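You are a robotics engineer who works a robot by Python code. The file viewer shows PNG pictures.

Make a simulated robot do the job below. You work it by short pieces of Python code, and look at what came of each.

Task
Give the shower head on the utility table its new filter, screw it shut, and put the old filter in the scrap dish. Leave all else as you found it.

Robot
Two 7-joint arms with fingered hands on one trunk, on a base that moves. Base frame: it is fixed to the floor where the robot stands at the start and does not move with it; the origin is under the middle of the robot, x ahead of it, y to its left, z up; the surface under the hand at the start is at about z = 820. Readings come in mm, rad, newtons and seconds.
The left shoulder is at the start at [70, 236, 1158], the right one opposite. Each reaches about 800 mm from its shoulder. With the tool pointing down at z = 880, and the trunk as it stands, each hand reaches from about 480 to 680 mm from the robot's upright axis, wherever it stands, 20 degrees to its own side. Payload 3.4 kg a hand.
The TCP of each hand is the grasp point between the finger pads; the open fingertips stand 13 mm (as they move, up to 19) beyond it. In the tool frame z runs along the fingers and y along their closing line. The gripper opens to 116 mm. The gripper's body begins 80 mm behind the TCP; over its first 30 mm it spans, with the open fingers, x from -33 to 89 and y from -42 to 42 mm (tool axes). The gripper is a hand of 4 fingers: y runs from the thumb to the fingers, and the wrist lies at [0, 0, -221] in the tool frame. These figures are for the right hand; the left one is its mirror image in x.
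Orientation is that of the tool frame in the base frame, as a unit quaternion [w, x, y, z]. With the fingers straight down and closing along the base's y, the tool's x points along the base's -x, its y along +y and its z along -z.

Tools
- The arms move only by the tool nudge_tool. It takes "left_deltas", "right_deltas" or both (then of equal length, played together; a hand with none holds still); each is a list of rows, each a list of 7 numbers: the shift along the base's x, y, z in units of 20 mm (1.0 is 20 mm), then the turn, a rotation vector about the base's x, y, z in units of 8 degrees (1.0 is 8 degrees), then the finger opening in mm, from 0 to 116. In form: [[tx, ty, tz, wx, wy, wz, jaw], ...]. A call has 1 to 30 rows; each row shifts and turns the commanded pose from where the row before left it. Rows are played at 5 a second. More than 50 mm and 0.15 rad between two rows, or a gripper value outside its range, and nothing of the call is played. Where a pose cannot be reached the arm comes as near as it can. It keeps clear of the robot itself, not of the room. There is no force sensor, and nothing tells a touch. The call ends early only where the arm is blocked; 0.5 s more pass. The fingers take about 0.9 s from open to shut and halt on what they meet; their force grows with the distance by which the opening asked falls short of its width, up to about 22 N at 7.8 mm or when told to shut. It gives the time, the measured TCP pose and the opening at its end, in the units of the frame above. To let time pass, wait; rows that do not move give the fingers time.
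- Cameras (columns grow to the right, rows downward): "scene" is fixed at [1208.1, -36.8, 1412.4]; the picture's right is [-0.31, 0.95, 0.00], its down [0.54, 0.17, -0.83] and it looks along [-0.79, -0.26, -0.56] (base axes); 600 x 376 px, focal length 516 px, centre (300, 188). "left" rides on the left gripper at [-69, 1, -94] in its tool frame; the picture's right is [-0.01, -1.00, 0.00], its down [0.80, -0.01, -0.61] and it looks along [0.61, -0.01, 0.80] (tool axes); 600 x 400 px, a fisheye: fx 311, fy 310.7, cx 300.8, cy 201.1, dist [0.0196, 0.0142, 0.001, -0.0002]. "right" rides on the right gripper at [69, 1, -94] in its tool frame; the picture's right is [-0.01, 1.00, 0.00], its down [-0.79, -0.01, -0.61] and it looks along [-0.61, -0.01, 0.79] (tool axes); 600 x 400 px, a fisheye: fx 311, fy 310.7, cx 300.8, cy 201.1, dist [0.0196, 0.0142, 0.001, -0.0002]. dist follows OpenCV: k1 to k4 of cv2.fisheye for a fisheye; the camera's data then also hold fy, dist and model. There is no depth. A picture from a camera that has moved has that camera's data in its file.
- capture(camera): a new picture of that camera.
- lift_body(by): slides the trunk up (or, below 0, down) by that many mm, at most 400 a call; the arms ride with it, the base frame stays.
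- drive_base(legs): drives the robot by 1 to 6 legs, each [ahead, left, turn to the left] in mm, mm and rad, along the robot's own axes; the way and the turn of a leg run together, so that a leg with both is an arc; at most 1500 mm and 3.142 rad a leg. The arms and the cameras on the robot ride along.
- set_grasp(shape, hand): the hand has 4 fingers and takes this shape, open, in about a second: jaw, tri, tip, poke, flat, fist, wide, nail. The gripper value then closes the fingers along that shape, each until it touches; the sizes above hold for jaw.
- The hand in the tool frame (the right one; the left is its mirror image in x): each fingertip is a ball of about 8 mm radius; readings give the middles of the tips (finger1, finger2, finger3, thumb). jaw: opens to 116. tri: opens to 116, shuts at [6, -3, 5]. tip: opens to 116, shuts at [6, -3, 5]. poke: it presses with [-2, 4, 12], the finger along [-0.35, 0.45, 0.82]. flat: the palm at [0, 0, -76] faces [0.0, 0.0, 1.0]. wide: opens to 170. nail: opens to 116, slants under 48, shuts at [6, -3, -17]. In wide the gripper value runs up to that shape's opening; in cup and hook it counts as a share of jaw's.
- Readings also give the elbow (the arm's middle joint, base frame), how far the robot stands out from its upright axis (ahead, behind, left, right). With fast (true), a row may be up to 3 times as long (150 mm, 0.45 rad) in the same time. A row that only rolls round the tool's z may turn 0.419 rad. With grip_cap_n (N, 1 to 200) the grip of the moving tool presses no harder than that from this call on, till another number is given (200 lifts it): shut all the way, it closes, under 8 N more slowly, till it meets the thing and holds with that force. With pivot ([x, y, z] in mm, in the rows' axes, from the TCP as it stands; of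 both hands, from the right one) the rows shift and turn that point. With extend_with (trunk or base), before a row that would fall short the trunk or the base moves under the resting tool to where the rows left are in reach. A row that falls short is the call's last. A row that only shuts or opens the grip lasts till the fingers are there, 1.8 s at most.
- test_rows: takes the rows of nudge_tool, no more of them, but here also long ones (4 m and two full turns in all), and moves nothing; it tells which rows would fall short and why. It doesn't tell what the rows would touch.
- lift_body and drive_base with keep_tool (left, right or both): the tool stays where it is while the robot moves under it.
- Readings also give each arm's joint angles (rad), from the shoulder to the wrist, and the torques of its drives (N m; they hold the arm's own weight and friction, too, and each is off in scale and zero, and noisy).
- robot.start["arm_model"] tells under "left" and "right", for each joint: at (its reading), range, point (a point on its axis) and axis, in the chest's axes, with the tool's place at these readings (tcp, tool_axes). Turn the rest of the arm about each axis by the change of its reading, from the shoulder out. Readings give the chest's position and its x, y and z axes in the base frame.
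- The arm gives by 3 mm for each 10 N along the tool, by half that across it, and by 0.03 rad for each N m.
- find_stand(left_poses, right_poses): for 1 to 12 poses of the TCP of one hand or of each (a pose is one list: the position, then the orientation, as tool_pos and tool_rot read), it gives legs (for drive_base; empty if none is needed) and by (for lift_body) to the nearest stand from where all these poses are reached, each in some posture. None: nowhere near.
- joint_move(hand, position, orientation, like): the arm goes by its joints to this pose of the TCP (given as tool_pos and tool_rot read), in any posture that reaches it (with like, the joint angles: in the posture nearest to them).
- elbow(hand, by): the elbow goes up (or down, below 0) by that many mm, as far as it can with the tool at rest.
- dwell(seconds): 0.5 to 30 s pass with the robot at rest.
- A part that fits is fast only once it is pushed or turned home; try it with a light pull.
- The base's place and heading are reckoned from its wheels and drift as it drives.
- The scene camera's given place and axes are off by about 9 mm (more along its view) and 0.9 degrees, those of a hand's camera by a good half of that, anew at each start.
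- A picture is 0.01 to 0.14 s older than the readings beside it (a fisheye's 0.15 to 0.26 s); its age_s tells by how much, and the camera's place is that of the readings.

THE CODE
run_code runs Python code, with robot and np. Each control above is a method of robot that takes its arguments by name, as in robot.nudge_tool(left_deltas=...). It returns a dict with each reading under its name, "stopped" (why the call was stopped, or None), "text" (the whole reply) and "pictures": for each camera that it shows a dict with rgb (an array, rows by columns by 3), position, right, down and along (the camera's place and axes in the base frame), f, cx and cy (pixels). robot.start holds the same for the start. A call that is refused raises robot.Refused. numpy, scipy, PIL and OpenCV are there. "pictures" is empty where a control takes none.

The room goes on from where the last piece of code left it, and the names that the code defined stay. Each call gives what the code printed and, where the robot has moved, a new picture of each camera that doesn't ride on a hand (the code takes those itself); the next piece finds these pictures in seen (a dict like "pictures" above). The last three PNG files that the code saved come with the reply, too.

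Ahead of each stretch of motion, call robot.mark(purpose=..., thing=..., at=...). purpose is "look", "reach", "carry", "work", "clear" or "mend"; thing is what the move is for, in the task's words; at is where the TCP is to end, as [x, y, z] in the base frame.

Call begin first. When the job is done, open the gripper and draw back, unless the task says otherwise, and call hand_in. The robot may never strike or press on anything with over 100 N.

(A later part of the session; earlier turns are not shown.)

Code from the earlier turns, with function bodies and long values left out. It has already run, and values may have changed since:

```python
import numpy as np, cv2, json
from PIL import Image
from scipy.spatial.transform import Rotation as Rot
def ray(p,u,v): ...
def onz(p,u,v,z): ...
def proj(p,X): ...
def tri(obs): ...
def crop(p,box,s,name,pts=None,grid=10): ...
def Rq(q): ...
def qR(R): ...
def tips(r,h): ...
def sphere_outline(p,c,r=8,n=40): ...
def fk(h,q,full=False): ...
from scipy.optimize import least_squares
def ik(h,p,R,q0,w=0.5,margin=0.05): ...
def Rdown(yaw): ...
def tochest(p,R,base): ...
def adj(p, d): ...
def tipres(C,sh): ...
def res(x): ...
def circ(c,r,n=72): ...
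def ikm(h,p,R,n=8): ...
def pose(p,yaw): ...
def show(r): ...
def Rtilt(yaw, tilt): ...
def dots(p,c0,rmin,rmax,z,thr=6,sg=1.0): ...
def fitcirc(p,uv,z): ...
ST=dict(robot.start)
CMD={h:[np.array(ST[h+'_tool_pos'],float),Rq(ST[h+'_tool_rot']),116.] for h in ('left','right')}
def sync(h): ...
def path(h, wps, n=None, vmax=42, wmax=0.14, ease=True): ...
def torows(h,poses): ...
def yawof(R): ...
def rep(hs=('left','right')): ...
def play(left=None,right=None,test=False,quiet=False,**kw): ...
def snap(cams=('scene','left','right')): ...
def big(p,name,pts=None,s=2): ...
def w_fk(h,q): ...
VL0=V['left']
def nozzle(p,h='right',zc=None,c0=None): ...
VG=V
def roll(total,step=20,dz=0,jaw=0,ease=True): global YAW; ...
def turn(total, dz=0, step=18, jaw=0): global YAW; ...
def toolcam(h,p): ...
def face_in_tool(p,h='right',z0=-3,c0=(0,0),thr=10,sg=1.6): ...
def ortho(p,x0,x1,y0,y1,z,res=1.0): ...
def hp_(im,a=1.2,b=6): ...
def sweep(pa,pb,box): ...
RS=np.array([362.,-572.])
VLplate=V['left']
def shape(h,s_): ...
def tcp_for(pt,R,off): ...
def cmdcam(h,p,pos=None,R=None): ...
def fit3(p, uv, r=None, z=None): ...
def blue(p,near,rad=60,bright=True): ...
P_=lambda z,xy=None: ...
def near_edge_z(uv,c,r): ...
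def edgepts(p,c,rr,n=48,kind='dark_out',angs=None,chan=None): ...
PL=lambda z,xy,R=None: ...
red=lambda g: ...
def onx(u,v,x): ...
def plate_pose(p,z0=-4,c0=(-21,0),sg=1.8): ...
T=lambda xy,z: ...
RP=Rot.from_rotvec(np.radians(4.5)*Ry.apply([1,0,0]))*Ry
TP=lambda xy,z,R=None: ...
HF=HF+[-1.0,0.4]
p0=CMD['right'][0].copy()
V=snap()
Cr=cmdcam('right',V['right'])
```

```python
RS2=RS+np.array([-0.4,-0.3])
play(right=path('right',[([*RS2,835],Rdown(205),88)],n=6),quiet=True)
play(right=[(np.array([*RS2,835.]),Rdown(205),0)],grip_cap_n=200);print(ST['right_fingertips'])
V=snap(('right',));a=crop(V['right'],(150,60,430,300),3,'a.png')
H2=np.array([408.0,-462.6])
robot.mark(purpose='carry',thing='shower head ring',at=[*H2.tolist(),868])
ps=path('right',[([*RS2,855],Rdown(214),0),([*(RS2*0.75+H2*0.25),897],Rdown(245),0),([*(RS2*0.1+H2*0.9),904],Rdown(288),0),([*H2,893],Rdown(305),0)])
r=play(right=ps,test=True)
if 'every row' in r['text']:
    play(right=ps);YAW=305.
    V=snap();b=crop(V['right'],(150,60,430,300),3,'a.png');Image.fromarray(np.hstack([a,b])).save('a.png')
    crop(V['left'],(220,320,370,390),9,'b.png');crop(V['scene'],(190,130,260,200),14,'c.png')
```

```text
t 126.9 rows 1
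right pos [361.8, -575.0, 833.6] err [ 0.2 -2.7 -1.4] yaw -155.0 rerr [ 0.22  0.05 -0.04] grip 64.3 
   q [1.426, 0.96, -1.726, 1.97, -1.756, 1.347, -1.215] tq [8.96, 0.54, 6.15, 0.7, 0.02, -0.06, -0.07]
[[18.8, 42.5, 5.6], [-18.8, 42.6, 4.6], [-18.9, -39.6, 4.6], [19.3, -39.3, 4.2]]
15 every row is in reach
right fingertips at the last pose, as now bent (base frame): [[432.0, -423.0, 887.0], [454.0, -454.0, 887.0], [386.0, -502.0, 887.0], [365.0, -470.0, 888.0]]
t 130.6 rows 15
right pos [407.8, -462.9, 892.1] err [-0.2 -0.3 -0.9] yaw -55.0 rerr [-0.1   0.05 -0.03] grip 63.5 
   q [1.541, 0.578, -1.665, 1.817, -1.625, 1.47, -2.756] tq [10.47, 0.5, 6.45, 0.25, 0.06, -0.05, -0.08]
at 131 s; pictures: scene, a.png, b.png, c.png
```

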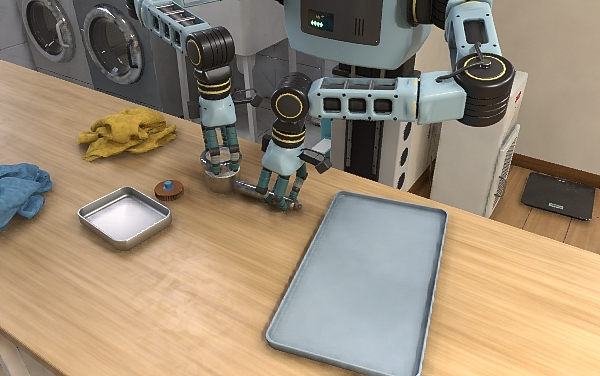

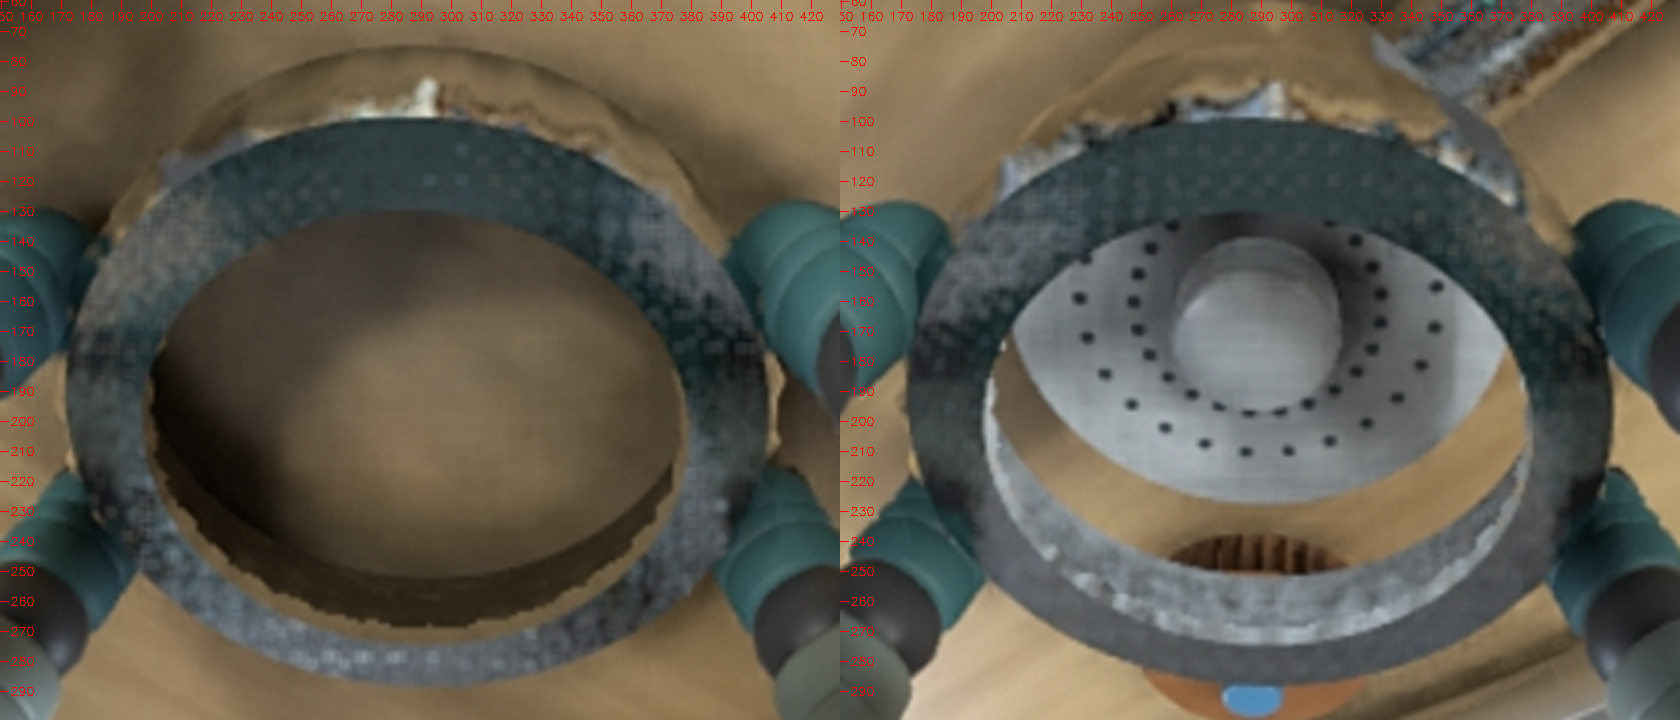

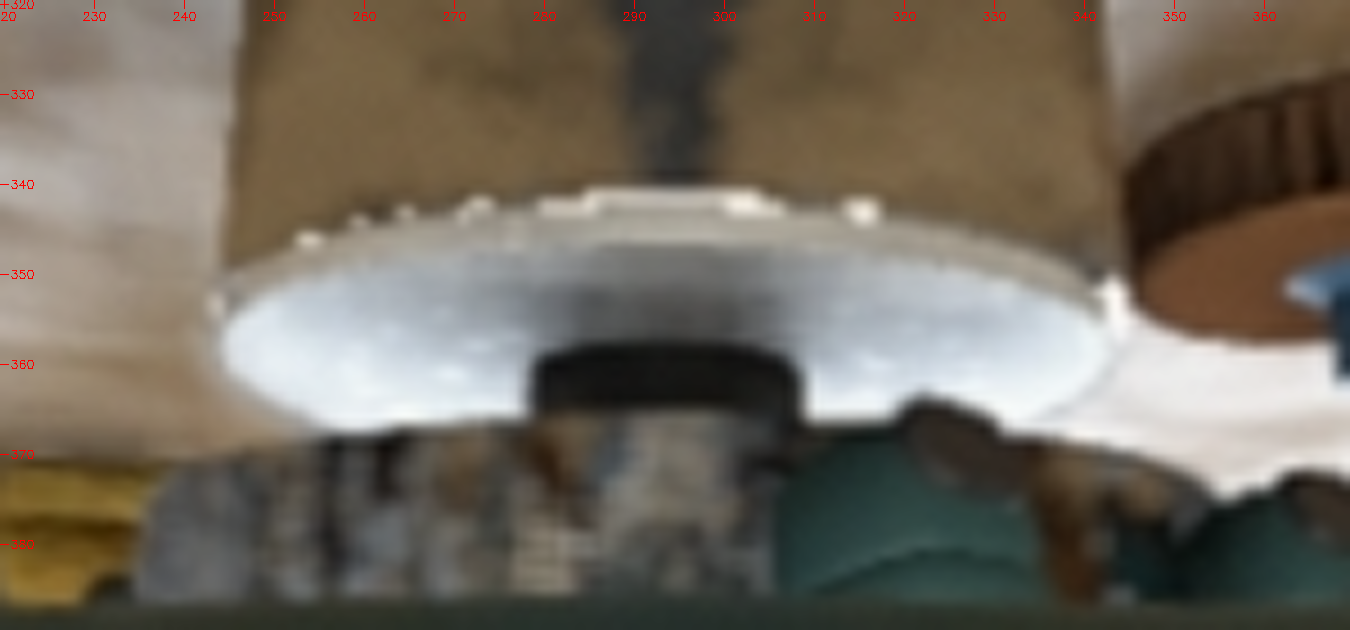

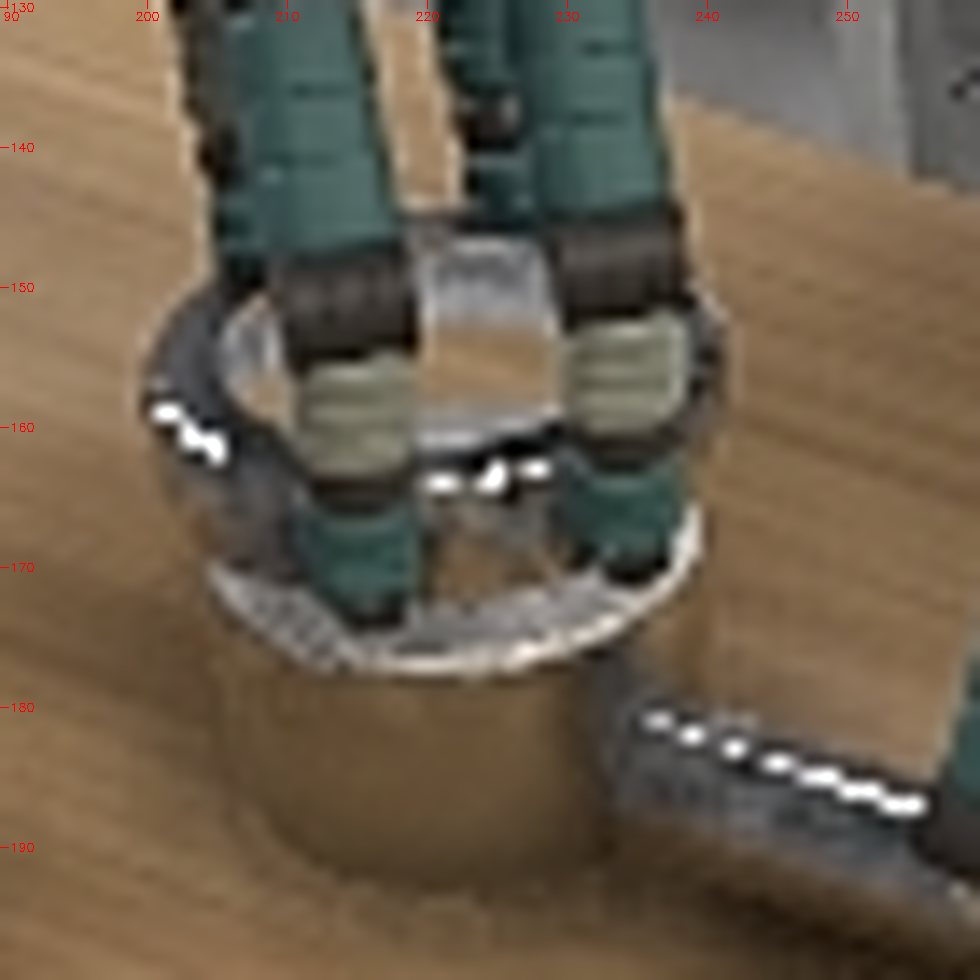

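```python
def tF(p):
    t=toolcam('right',p);F=np.diag([-1,1,-1.])
    for k in('position','right','down','along'): t[k]=F@t[k]
    return t
t=tF(V['right'])
nz=[(229,158.7),(231.7,172),(237.7,184.3),(246.5,194.3),(257.8,202),(271,207.3),(284.5,210),(298.8,209.7),(312.5,206.5),(324.8,200.7),(335,192),(343,181.3),(347.5,168.7),(348.3,155)]
print('face',fit3(t,nz,r=24.1) if False else [ (z,fitcirc(t,nz,z)[0].round(2)) for z in (-23,-25,-27)])
def ringfit(p,z=6.8):
    t=tF(p);E=edgepts(t,[0,0.8,z],(26,32),kind='any',angs=np.r_[np.arange(110,251,7)]);return E,t
for name,p in (('first grip',VG['right']),('now',V['right'])):
    E,t=ringfit(p);print(name,fitcirc(t,E,6.8)[:2])
crop(V['right'],(150,60,430,300),4,'a.png',E)
```

```text
face [(-23, array([-1.55,  0.74, 23.82])), (-25, array([-0.39,  0.63, 24.27])), (-27, array([ 0.78,  0.53, 24.71]))]
first grip (array([-0.50755602,  0.11281201, 29.27648703]), np.float64(0.16629910011459614))
now (array([ 1.0304393 ,  1.45962488, 30.18742659]), np.float64(3.1806284124715276))
at 131 s; pictures: a.png
```

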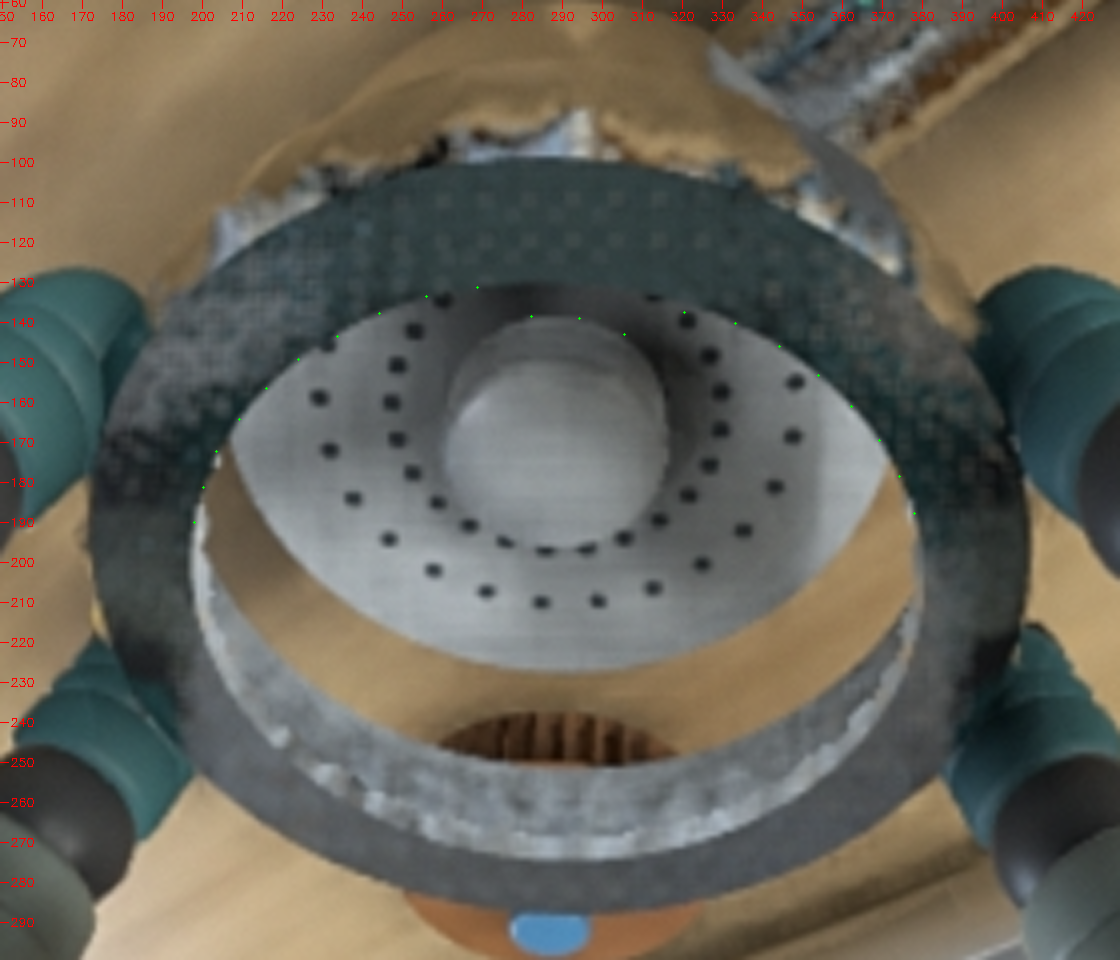

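```python
Hd=H2+[-0.7,-0.3];Rr=Rdown(YAW)
play(right=[(np.array([*Hd,z]),Rr,0) for z in (888,883,879,875,871.5,869)]);rep(['left'])
V=snap();
print(plate_pose(V['right'],z0=1,c0=(0,1),sg=1.6))
crop(V['right'],(150,60,430,300),4,'a.png');Image.fromarray(np.vstack([crop(VL0,(220,305,370,390),8,'b.png'),crop(V['left'],(220,305,370,390),8,'b.png')])).save('b.png')
```

```text
t 132.4 rows 6
right pos [408.4, -463.4, 873.3] err [ 1.1 -0.5  4.3] yaw -55.0 rerr [ 0.57  0.35 -0.03] grip 63.2 
   q [1.506, 0.574, -1.684, 1.796, -1.651, 1.435, -2.768] tq [6.01, 0.36, 2.36, -0.11, -0.14, 0.0, -0.08]
left pos [440.1, -328.3, 839.8] err [ 1.6 -1.1  0.8] yaw 77.8 rerr [-0.57 -0.06  0.3 ] grip 20.5 
   q [1.269, 0.572, -1.524, 1.787, -1.801, 1.368, 1.241] tq [12.42, -1.61, 6.19, 1.97, 0.13, 0.0, 0.07]
(array([0.99, 1.16, 5.5 ]), array([ 0.4, -0.5]), 11, [[344.1, 151.4], [228.5, 155.1]])
at 132 s; pictures: scene, a.png, b.png
```

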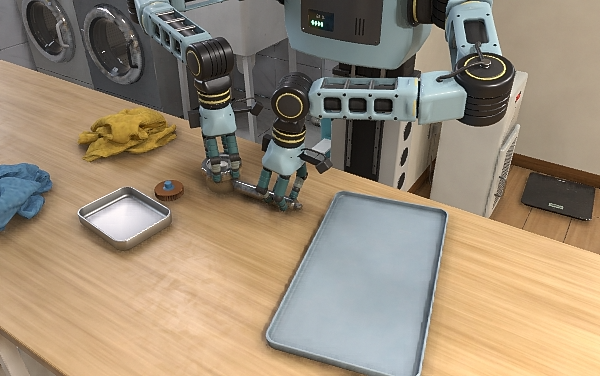

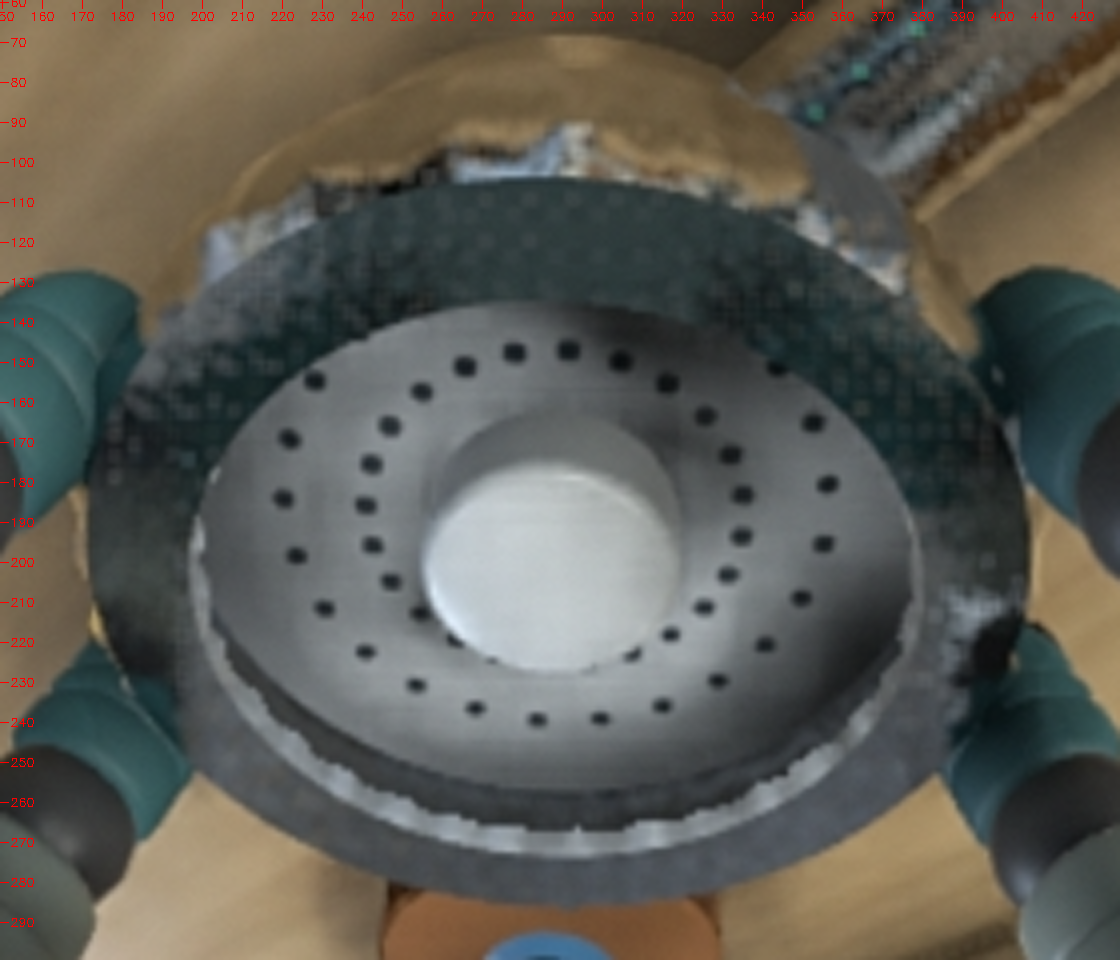

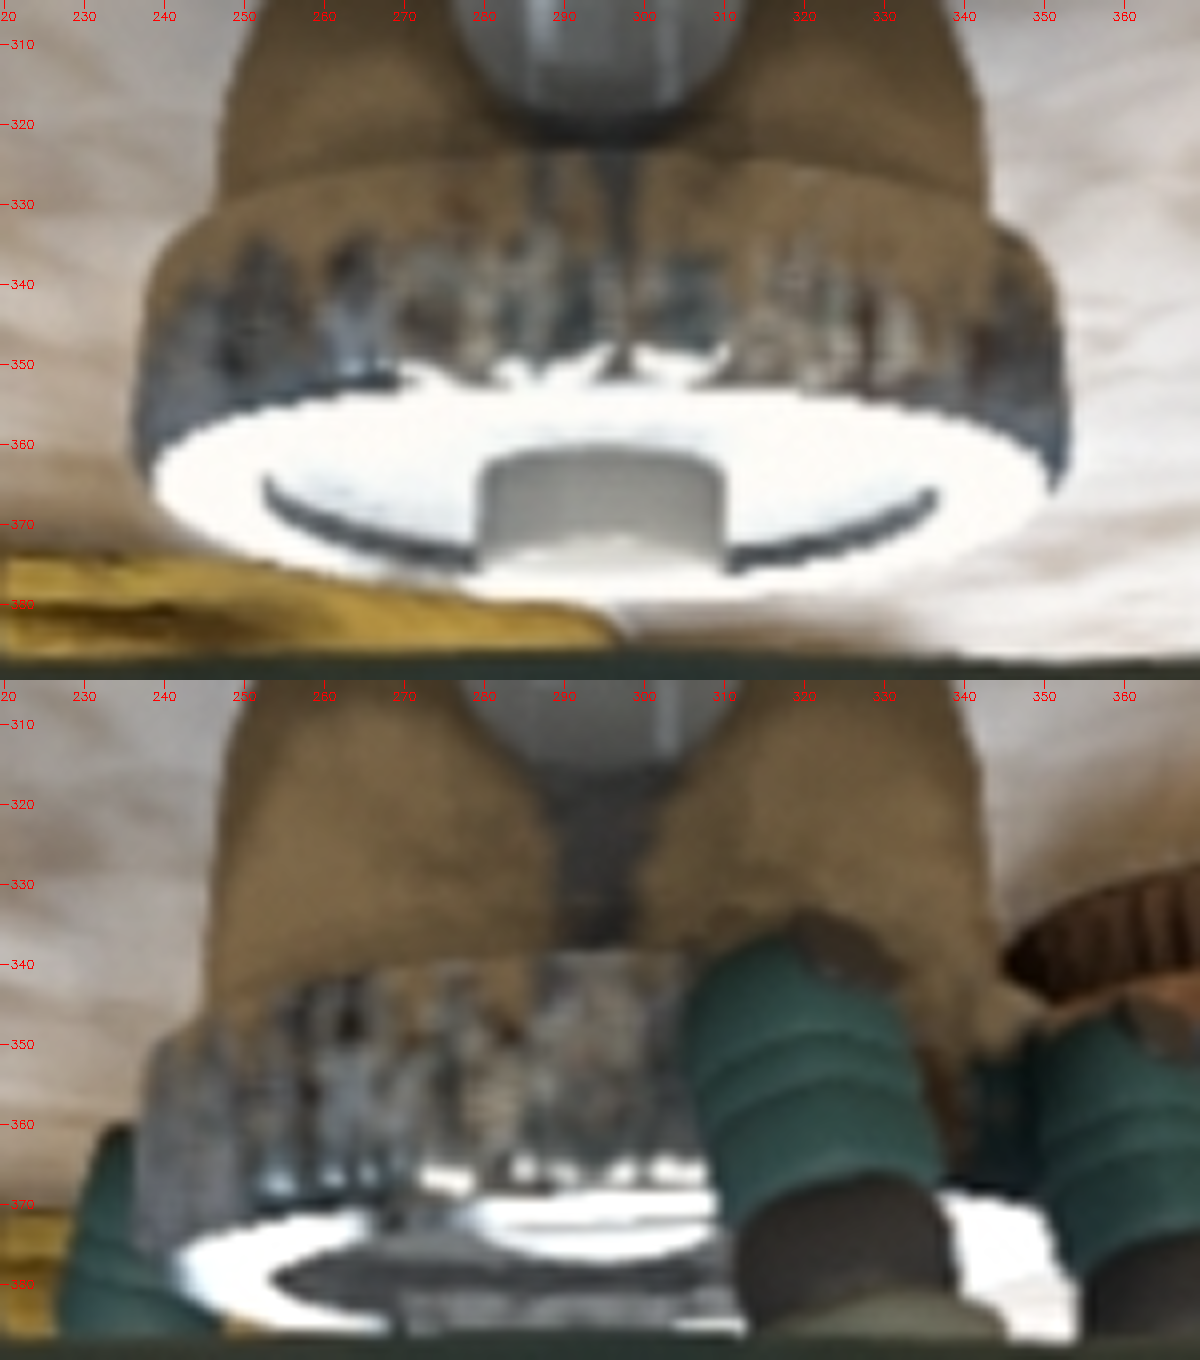

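```python
def circ3(t,uv,r,x0):
    def f(x):
        n=Rot.from_rotvec([x[3],x[4],0]).apply([0,0,1.]);out=[]
        for u,v in uv:
            r_=ray(t,u,v);X=t['position']+r_*((x[:3]-t['position'])@n)/(r_@n);out.append(np.linalg.norm(X-x[:3])-r)
        return np.array(out)
    s=least_squares(f,[*x0,0,0],loss='soft_l1',f_scale=0.15);return s.x[:3].round(2),np.degrees(s.x[3:]).round(2),np.abs(s.fun).max().round(2)
def outer_top(p,z=7):
    t=tF(p);E=edgepts(t,[0,0.8,z],(35,41),kind='light_out',angs=np.r_[np.arange(-40,41,8),np.arange(150,211,8),80,85,90,95,-80,-85,-90,-95]);return t,E
ims=[]
for name,p in (('first',VG['right']),('now',V['right'])):
    t,E=outer_top(p);print(name,circ3(t,E,38.2,[0,0.8,7]),plate_pose(p,z0=-4 if name=='first' else 5,c0=(0,1),sg=1.6)[:3]);ims.append(crop(p,(150,60,430,300),3,'a.png',E))
Image.fromarray(np.hstack(ims)).save('a.png')
crop(V['scene'],(190,130,260,200),14,'c.png')
```

```text
first (array([-0.45,  0.38,  7.22]), array([ 0.02, -0.34]), np.float64(1.82)) (array([-0.17,  0.09, -3.77]), array([ 0.6, -0.4]), 24)
now (array([0.12, 1.48, 8.19]), array([0.74, 2.3 ]), np.float64(3.22)) (array([0.99, 1.15, 5.51]), array([ 0.6, -0.7]), 18)
at 132 s; pictures: a.png, c.png
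```

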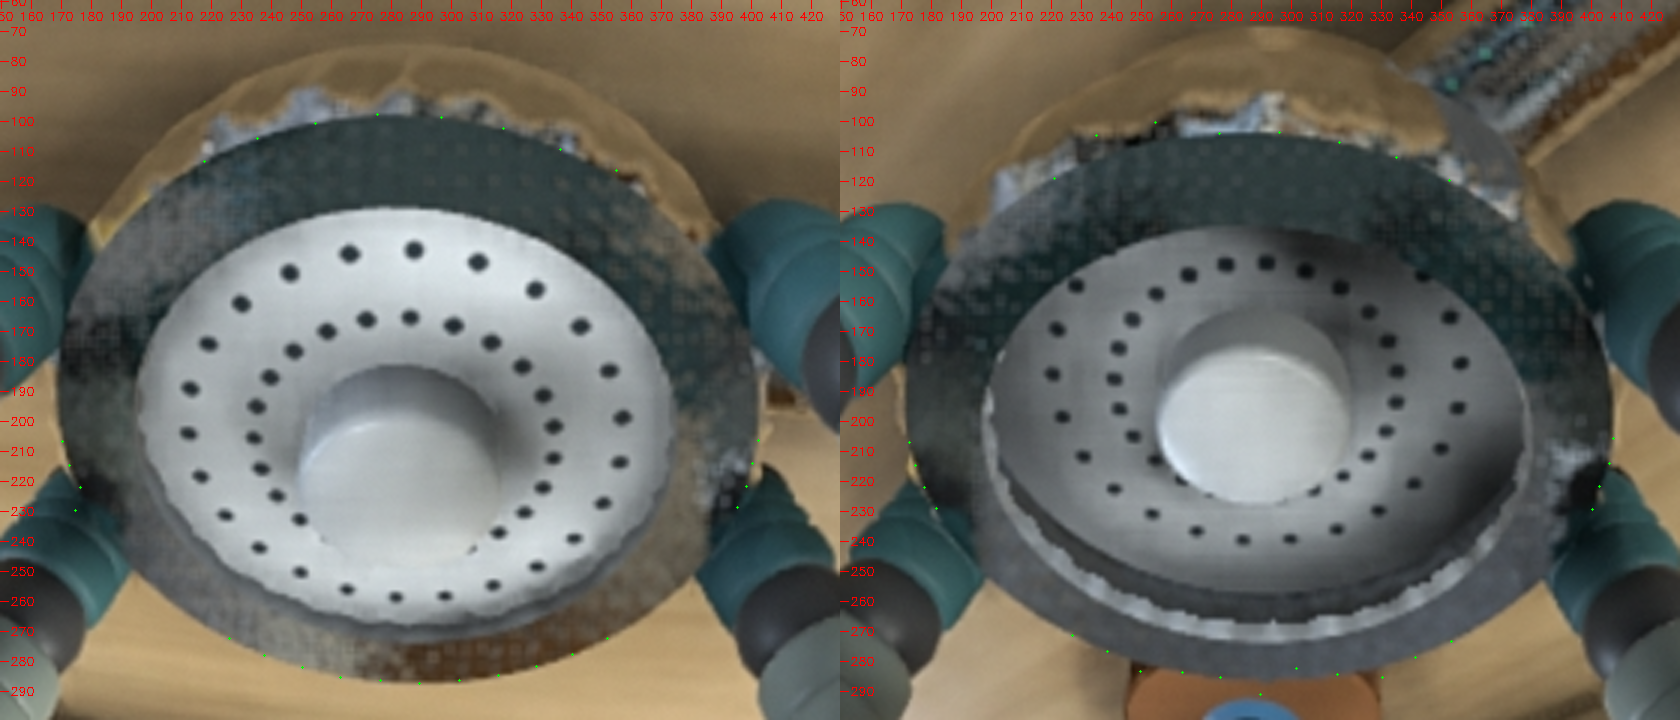

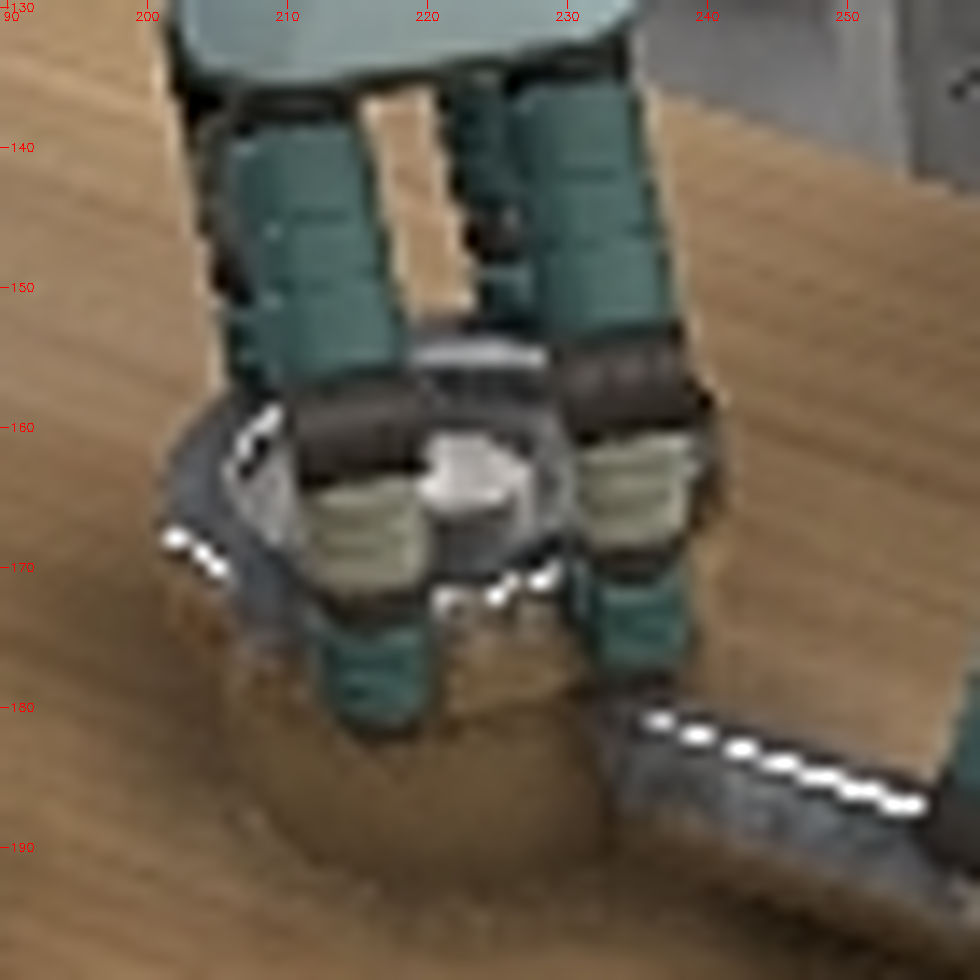

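```python
Hd=Hd+1.2*Rr.apply([1,0,0])[:2]
play(right=[(np.array([*Hd,z]),Rr,0) for z in (874,873,871,869.3)]);rep(['left'])
V=snap();
def gap(p,z0=1):
    t,E=outer_top(p);a=circ3(t,E,38.2,[0,0.8,7]);b=plate_pose(p,z0=z0,c0=(0,1),sg=1.6)
    print('ring',a[0]*[-1,1,-1],a[1],'face',b[:3],'gap %.2f'%(b[0][2]+a[0][2]))
gap(V['right'],3)
crop(V['right'],(150,60,430,300),4,'a.png');Image.fromarray(np.vstack([crop(VL0,(220,305,370,390),8,'b.png'),crop(V['left'],(220,305,370,390),8,'b.png')])).save('b.png')
```

```text
t 133.9 rows 4
right pos [406.9, -462.3, 869.0] err [ 0.3 -0.4 -0.3] yaw -55.2 rerr [-0.1   0.05 -0.18] grip 63.4 
   q [1.501, 0.571, -1.693, 1.805, -1.667, 1.431, -2.752] tq [10.15, 0.29, 6.32, 0.39, -0.01, -0.06, -0.03]
left pos [440.5, -328.4, 839.8] err [ 2.  -1.2  0.8] yaw 77.6 rerr [-0.66 -0.14  0.14] grip 20.5 
   q [1.269, 0.574, -1.522, 1.789, -1.799, 1.368, 1.243] tq [11.67, -1.79, 6.03, 2.15, -0.01, -0.09, 0.05]
ring [ 0.35  1.23 -7.86] [ 1.1  -0.13] face (array([0.29, 1.18, 1.03]), array([ 0.7, -0.2]), 25) gap 8.89
at 134 s; pictures: scene, a.png, b.png
```

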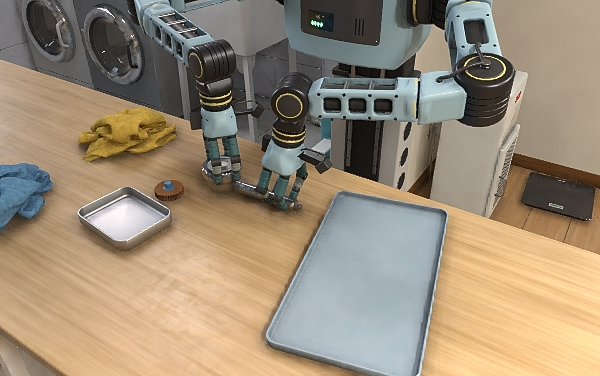

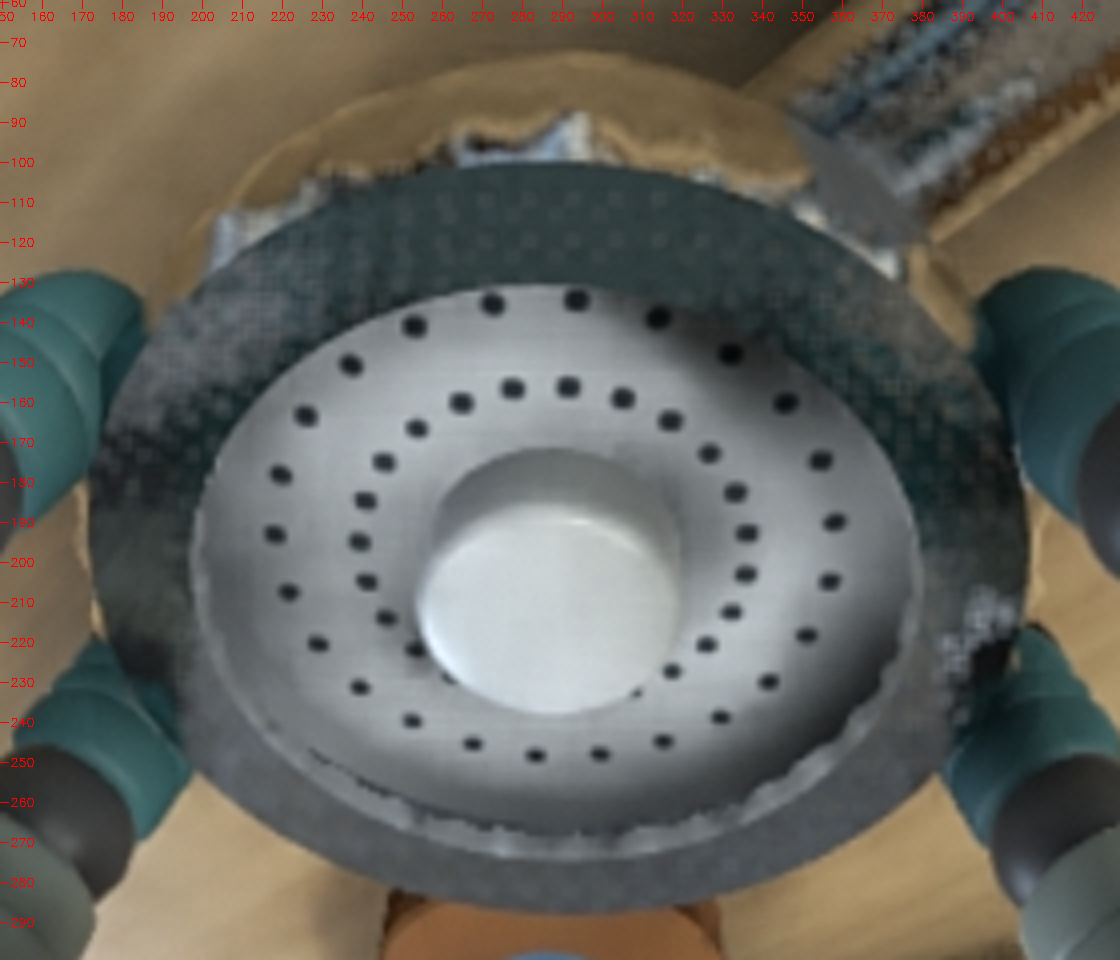

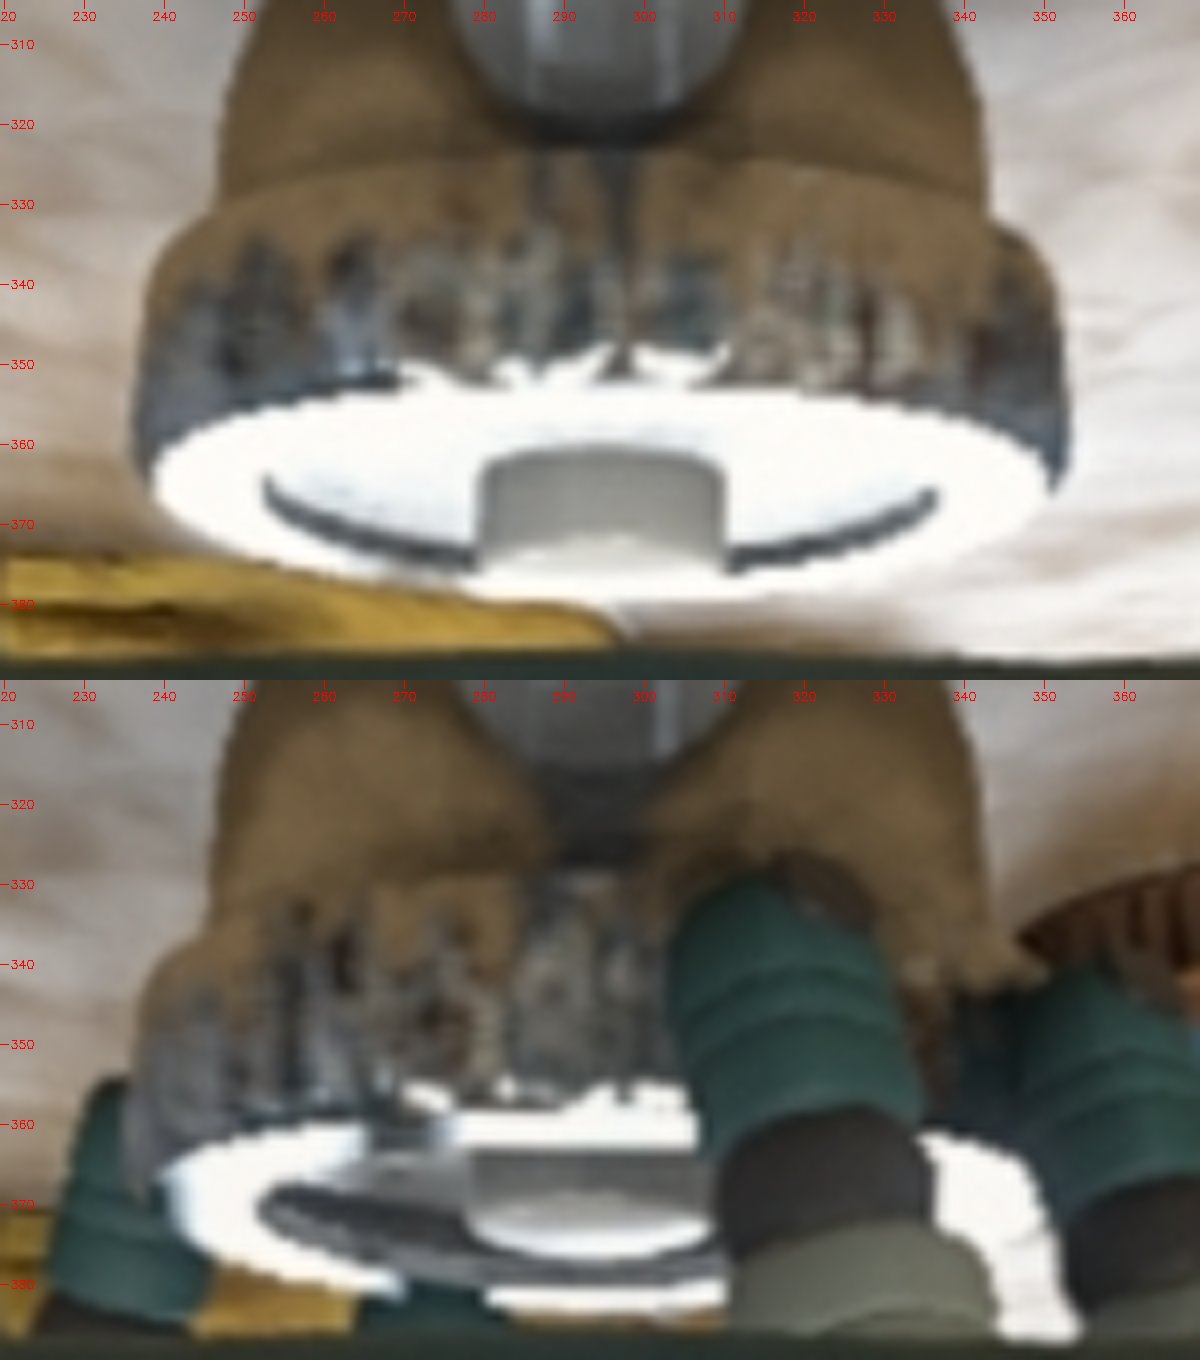

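```python
H3=np.array([407.5,-461.5])
robot.mark(purpose='work',thing='shower head ring',at=[*H3.tolist(),863])
play(right=[(np.array([*H3,867.3]),Rr,0),(np.array([*H3,865.6]),Rr,0)])
V=snap(('right',));gap(V['right'],-1)
play(right=turn(-130,-0.8,step=16));rep(['left']);TOT=130
V=snap();gap(V['right'],-1)
crop(V['right'],(150,60,430,300),4,'a.png');Image.fromarray(np.vstack([crop(VL0,(220,305,370,390),8,'b.png'),crop(V['left'],(220,305,370,390),8,'b.png')])).save('b.png')
```

```text
t 134.9 rows 2
right pos [407.2, -462.4, 867.4] err [-0.3 -0.9  1.8] yaw -54.9 rerr [-0.15 -0.05  0.08] grip 63.4 
   q [1.497, 0.567, -1.695, 1.798, -1.672, 1.428, -2.756] tq [8.5, 0.03, 4.94, 0.11, -0.14, -0.53, 0.01]
ring [ 0.38  1.21 -7.94] [ 0.95 -0.33] face (array([ 0.08,  1.03, -0.68]), array([ 0.5, -0.1]), 24) gap 7.26
t 137.6 rows 10
right pos [408.6, -462.5, 865.6] err [ 1.1 -1.   0.8] yaw 175.2 rerr [-0.11  0.    0.19] grip 63.3 
   q [1.431, 0.569, -1.628, 1.792, -1.717, 1.466, -0.497] tq [7.17, -0.03, 3.95, 1.77, 0.84, 0.01, 0.03]
left pos [440.6, -328.5, 840.0] err [ 2.1 -1.3  1. ] yaw 77.5 rerr [-0.65  0.01 -0.03] grip 20.5 
   q [1.265, 0.572, -1.527, 1.785, -1.805, 1.363, 1.239] tq [11.14, -1.91, 6.05, 2.09, 0.16, -0.13, 0.14]
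ring [ 0.47  1.64 -8.07] [ 0.31 -0.15] face (array([-0.65,  1.49, -1.48]), array([ 0.6, -0.1]), 24) gap 6.59
at 138 s; pictures: scene, a.png, b.png
```

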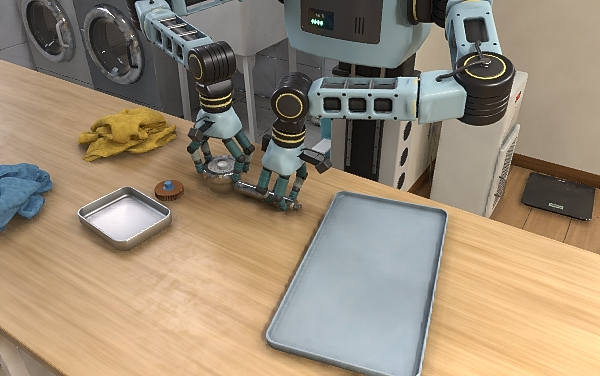

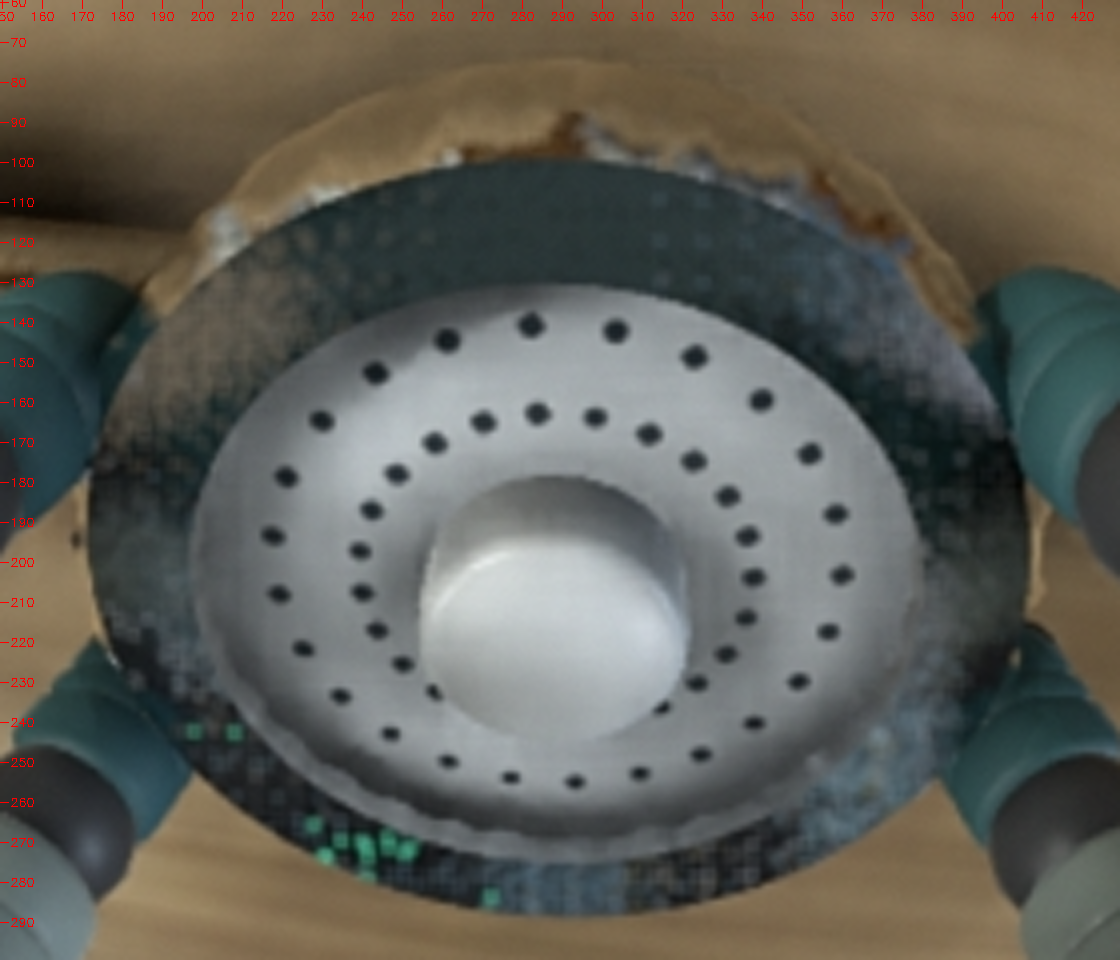

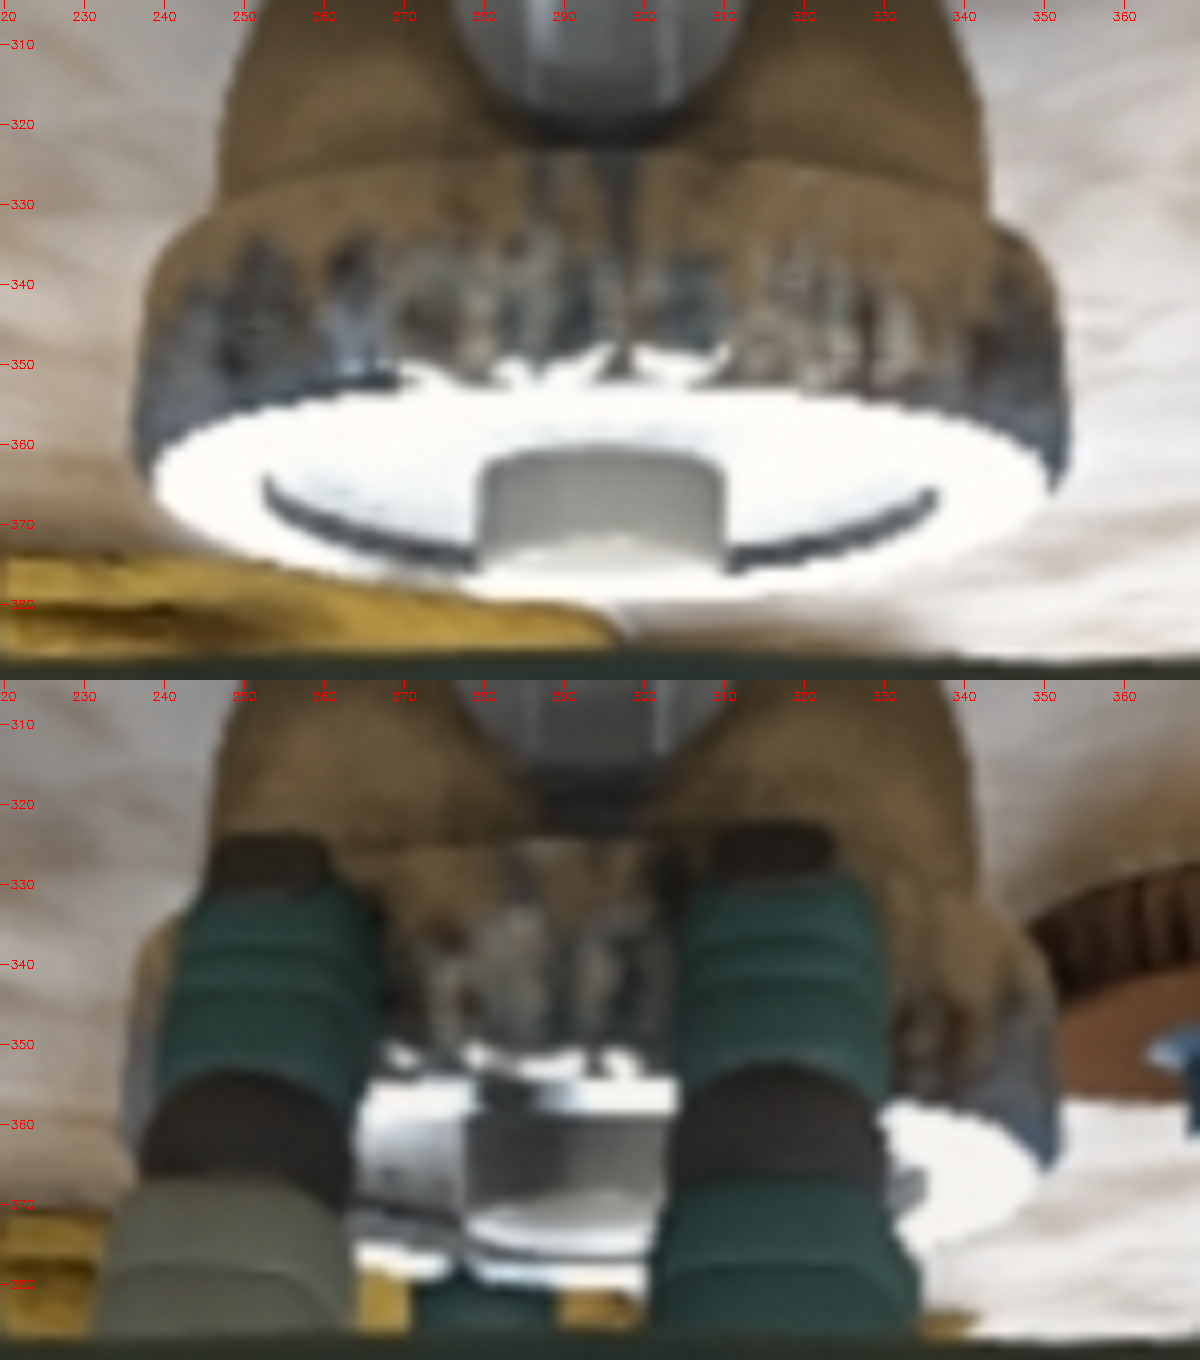

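```python
CMD['right'][0]=CMD['right'][0].copy()
play(right=turn(-187,-0.4));TOT+=187
V=snap(('right',));gap(V['right'],-2)
f=plate_pose(V['right'],z0=-2,c0=(0,1),sg=1.6)[0];print('axis by face',(CMD['right'][0]+CMD['right'][1].apply(f)).round(1))
p=np.array([408.0,-461.9,865.6])
play(right=[(p,Rdown(YAW),0),(p,Rdown(YAW),90)],quiet=True)
play(right=turn(308-YAW,0,step=23,jaw=90),quiet=True)
play(right=[(p,Rdown(YAW),0)])
V=snap(('right',));gap(V['right'],-2)
play(right=turn(-320,-1.8));rep(['left']);TOT+=320
V=snap();gap(V['right'],-3);print(TOT)
crop(V['right'],(150,60,430,300),4,'a.png');Image.fromarray(np.vstack([crop(VL0,(220,305,370,390),8,'b.png'),crop(V['left'],(220,305,370,390),8,'b.png')])).save('b.png')
```

```text
t 140.6 rows 12
right pos [406.5, -463.7, 866.3] err [-1.  -2.2  1.9] yaw -12.1 rerr [ 0.    0.   -0.06] grip 63.4 
   q [1.311, 0.571, -1.485, 1.799, -1.799, 1.566, 2.752] tq [9.12, -1.35, 5.65, 0.78, 0.11, -0.68, 0.02]
ring [ 0.25  1.34 -7.93] [ 0.47 -0.23] face (array([ 0.16,  1.26, -2.44]), array([0.6, 0. ]), 24) gap 5.49
axis by face [ 407.6 -460.2  866.8]
t 147.6 rows 1
right pos [408.7, -463.6, 864.8] err [ 0.7 -1.7 -0.8] yaw -51.8 rerr [-0.05  0.15  0.15] grip 65.0 
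   q [1.485, 0.565, -1.695, 1.794, -1.682, 1.422, -2.813] tq [10.76, -0.1, 6.29, 0.19, 0.09, 0.03, 0.0]
ring [ 0.37  0.81 -7.84] [ 0.27 -0.89] face (array([ 0.48,  0.55, -2.69]), array([ 0.6, -0.3]), 24) gap 5.15
t 152.0 rows 19
right pos [407.7, -462.5, 863.3] err [-0.3 -0.6 -0.5] yaw -12.1 rerr [ 0.    0.   -0.06] grip 64.9 
   q [1.306, 0.571, -1.492, 1.794, -1.805, 1.555, 2.751] tq [10.42, -0.47, 6.45, 0.78, 0.1, -0.53, 0.06]
left pos [440.0, -328.1, 841.0] err [ 1.5 -0.9  2. ] yaw 77.8 rerr [-0.5  -0.15  0.3 ] grip 20.5 
   q [1.269, 0.572, -1.524, 1.785, -1.801, 1.368, 1.241] tq [10.19, -2.6, 5.2, 2.28, 0.18, -0.39, 0.09]
ring [ 0.69  0.86 -8.26] [ 0.39 -0.18] face (array([ 0.65,  0.75, -4.46]), array([ 0.4, -0.2]), 24) gap 3.80
637
at 152 s; pictures: scene, a.png, b.png
```

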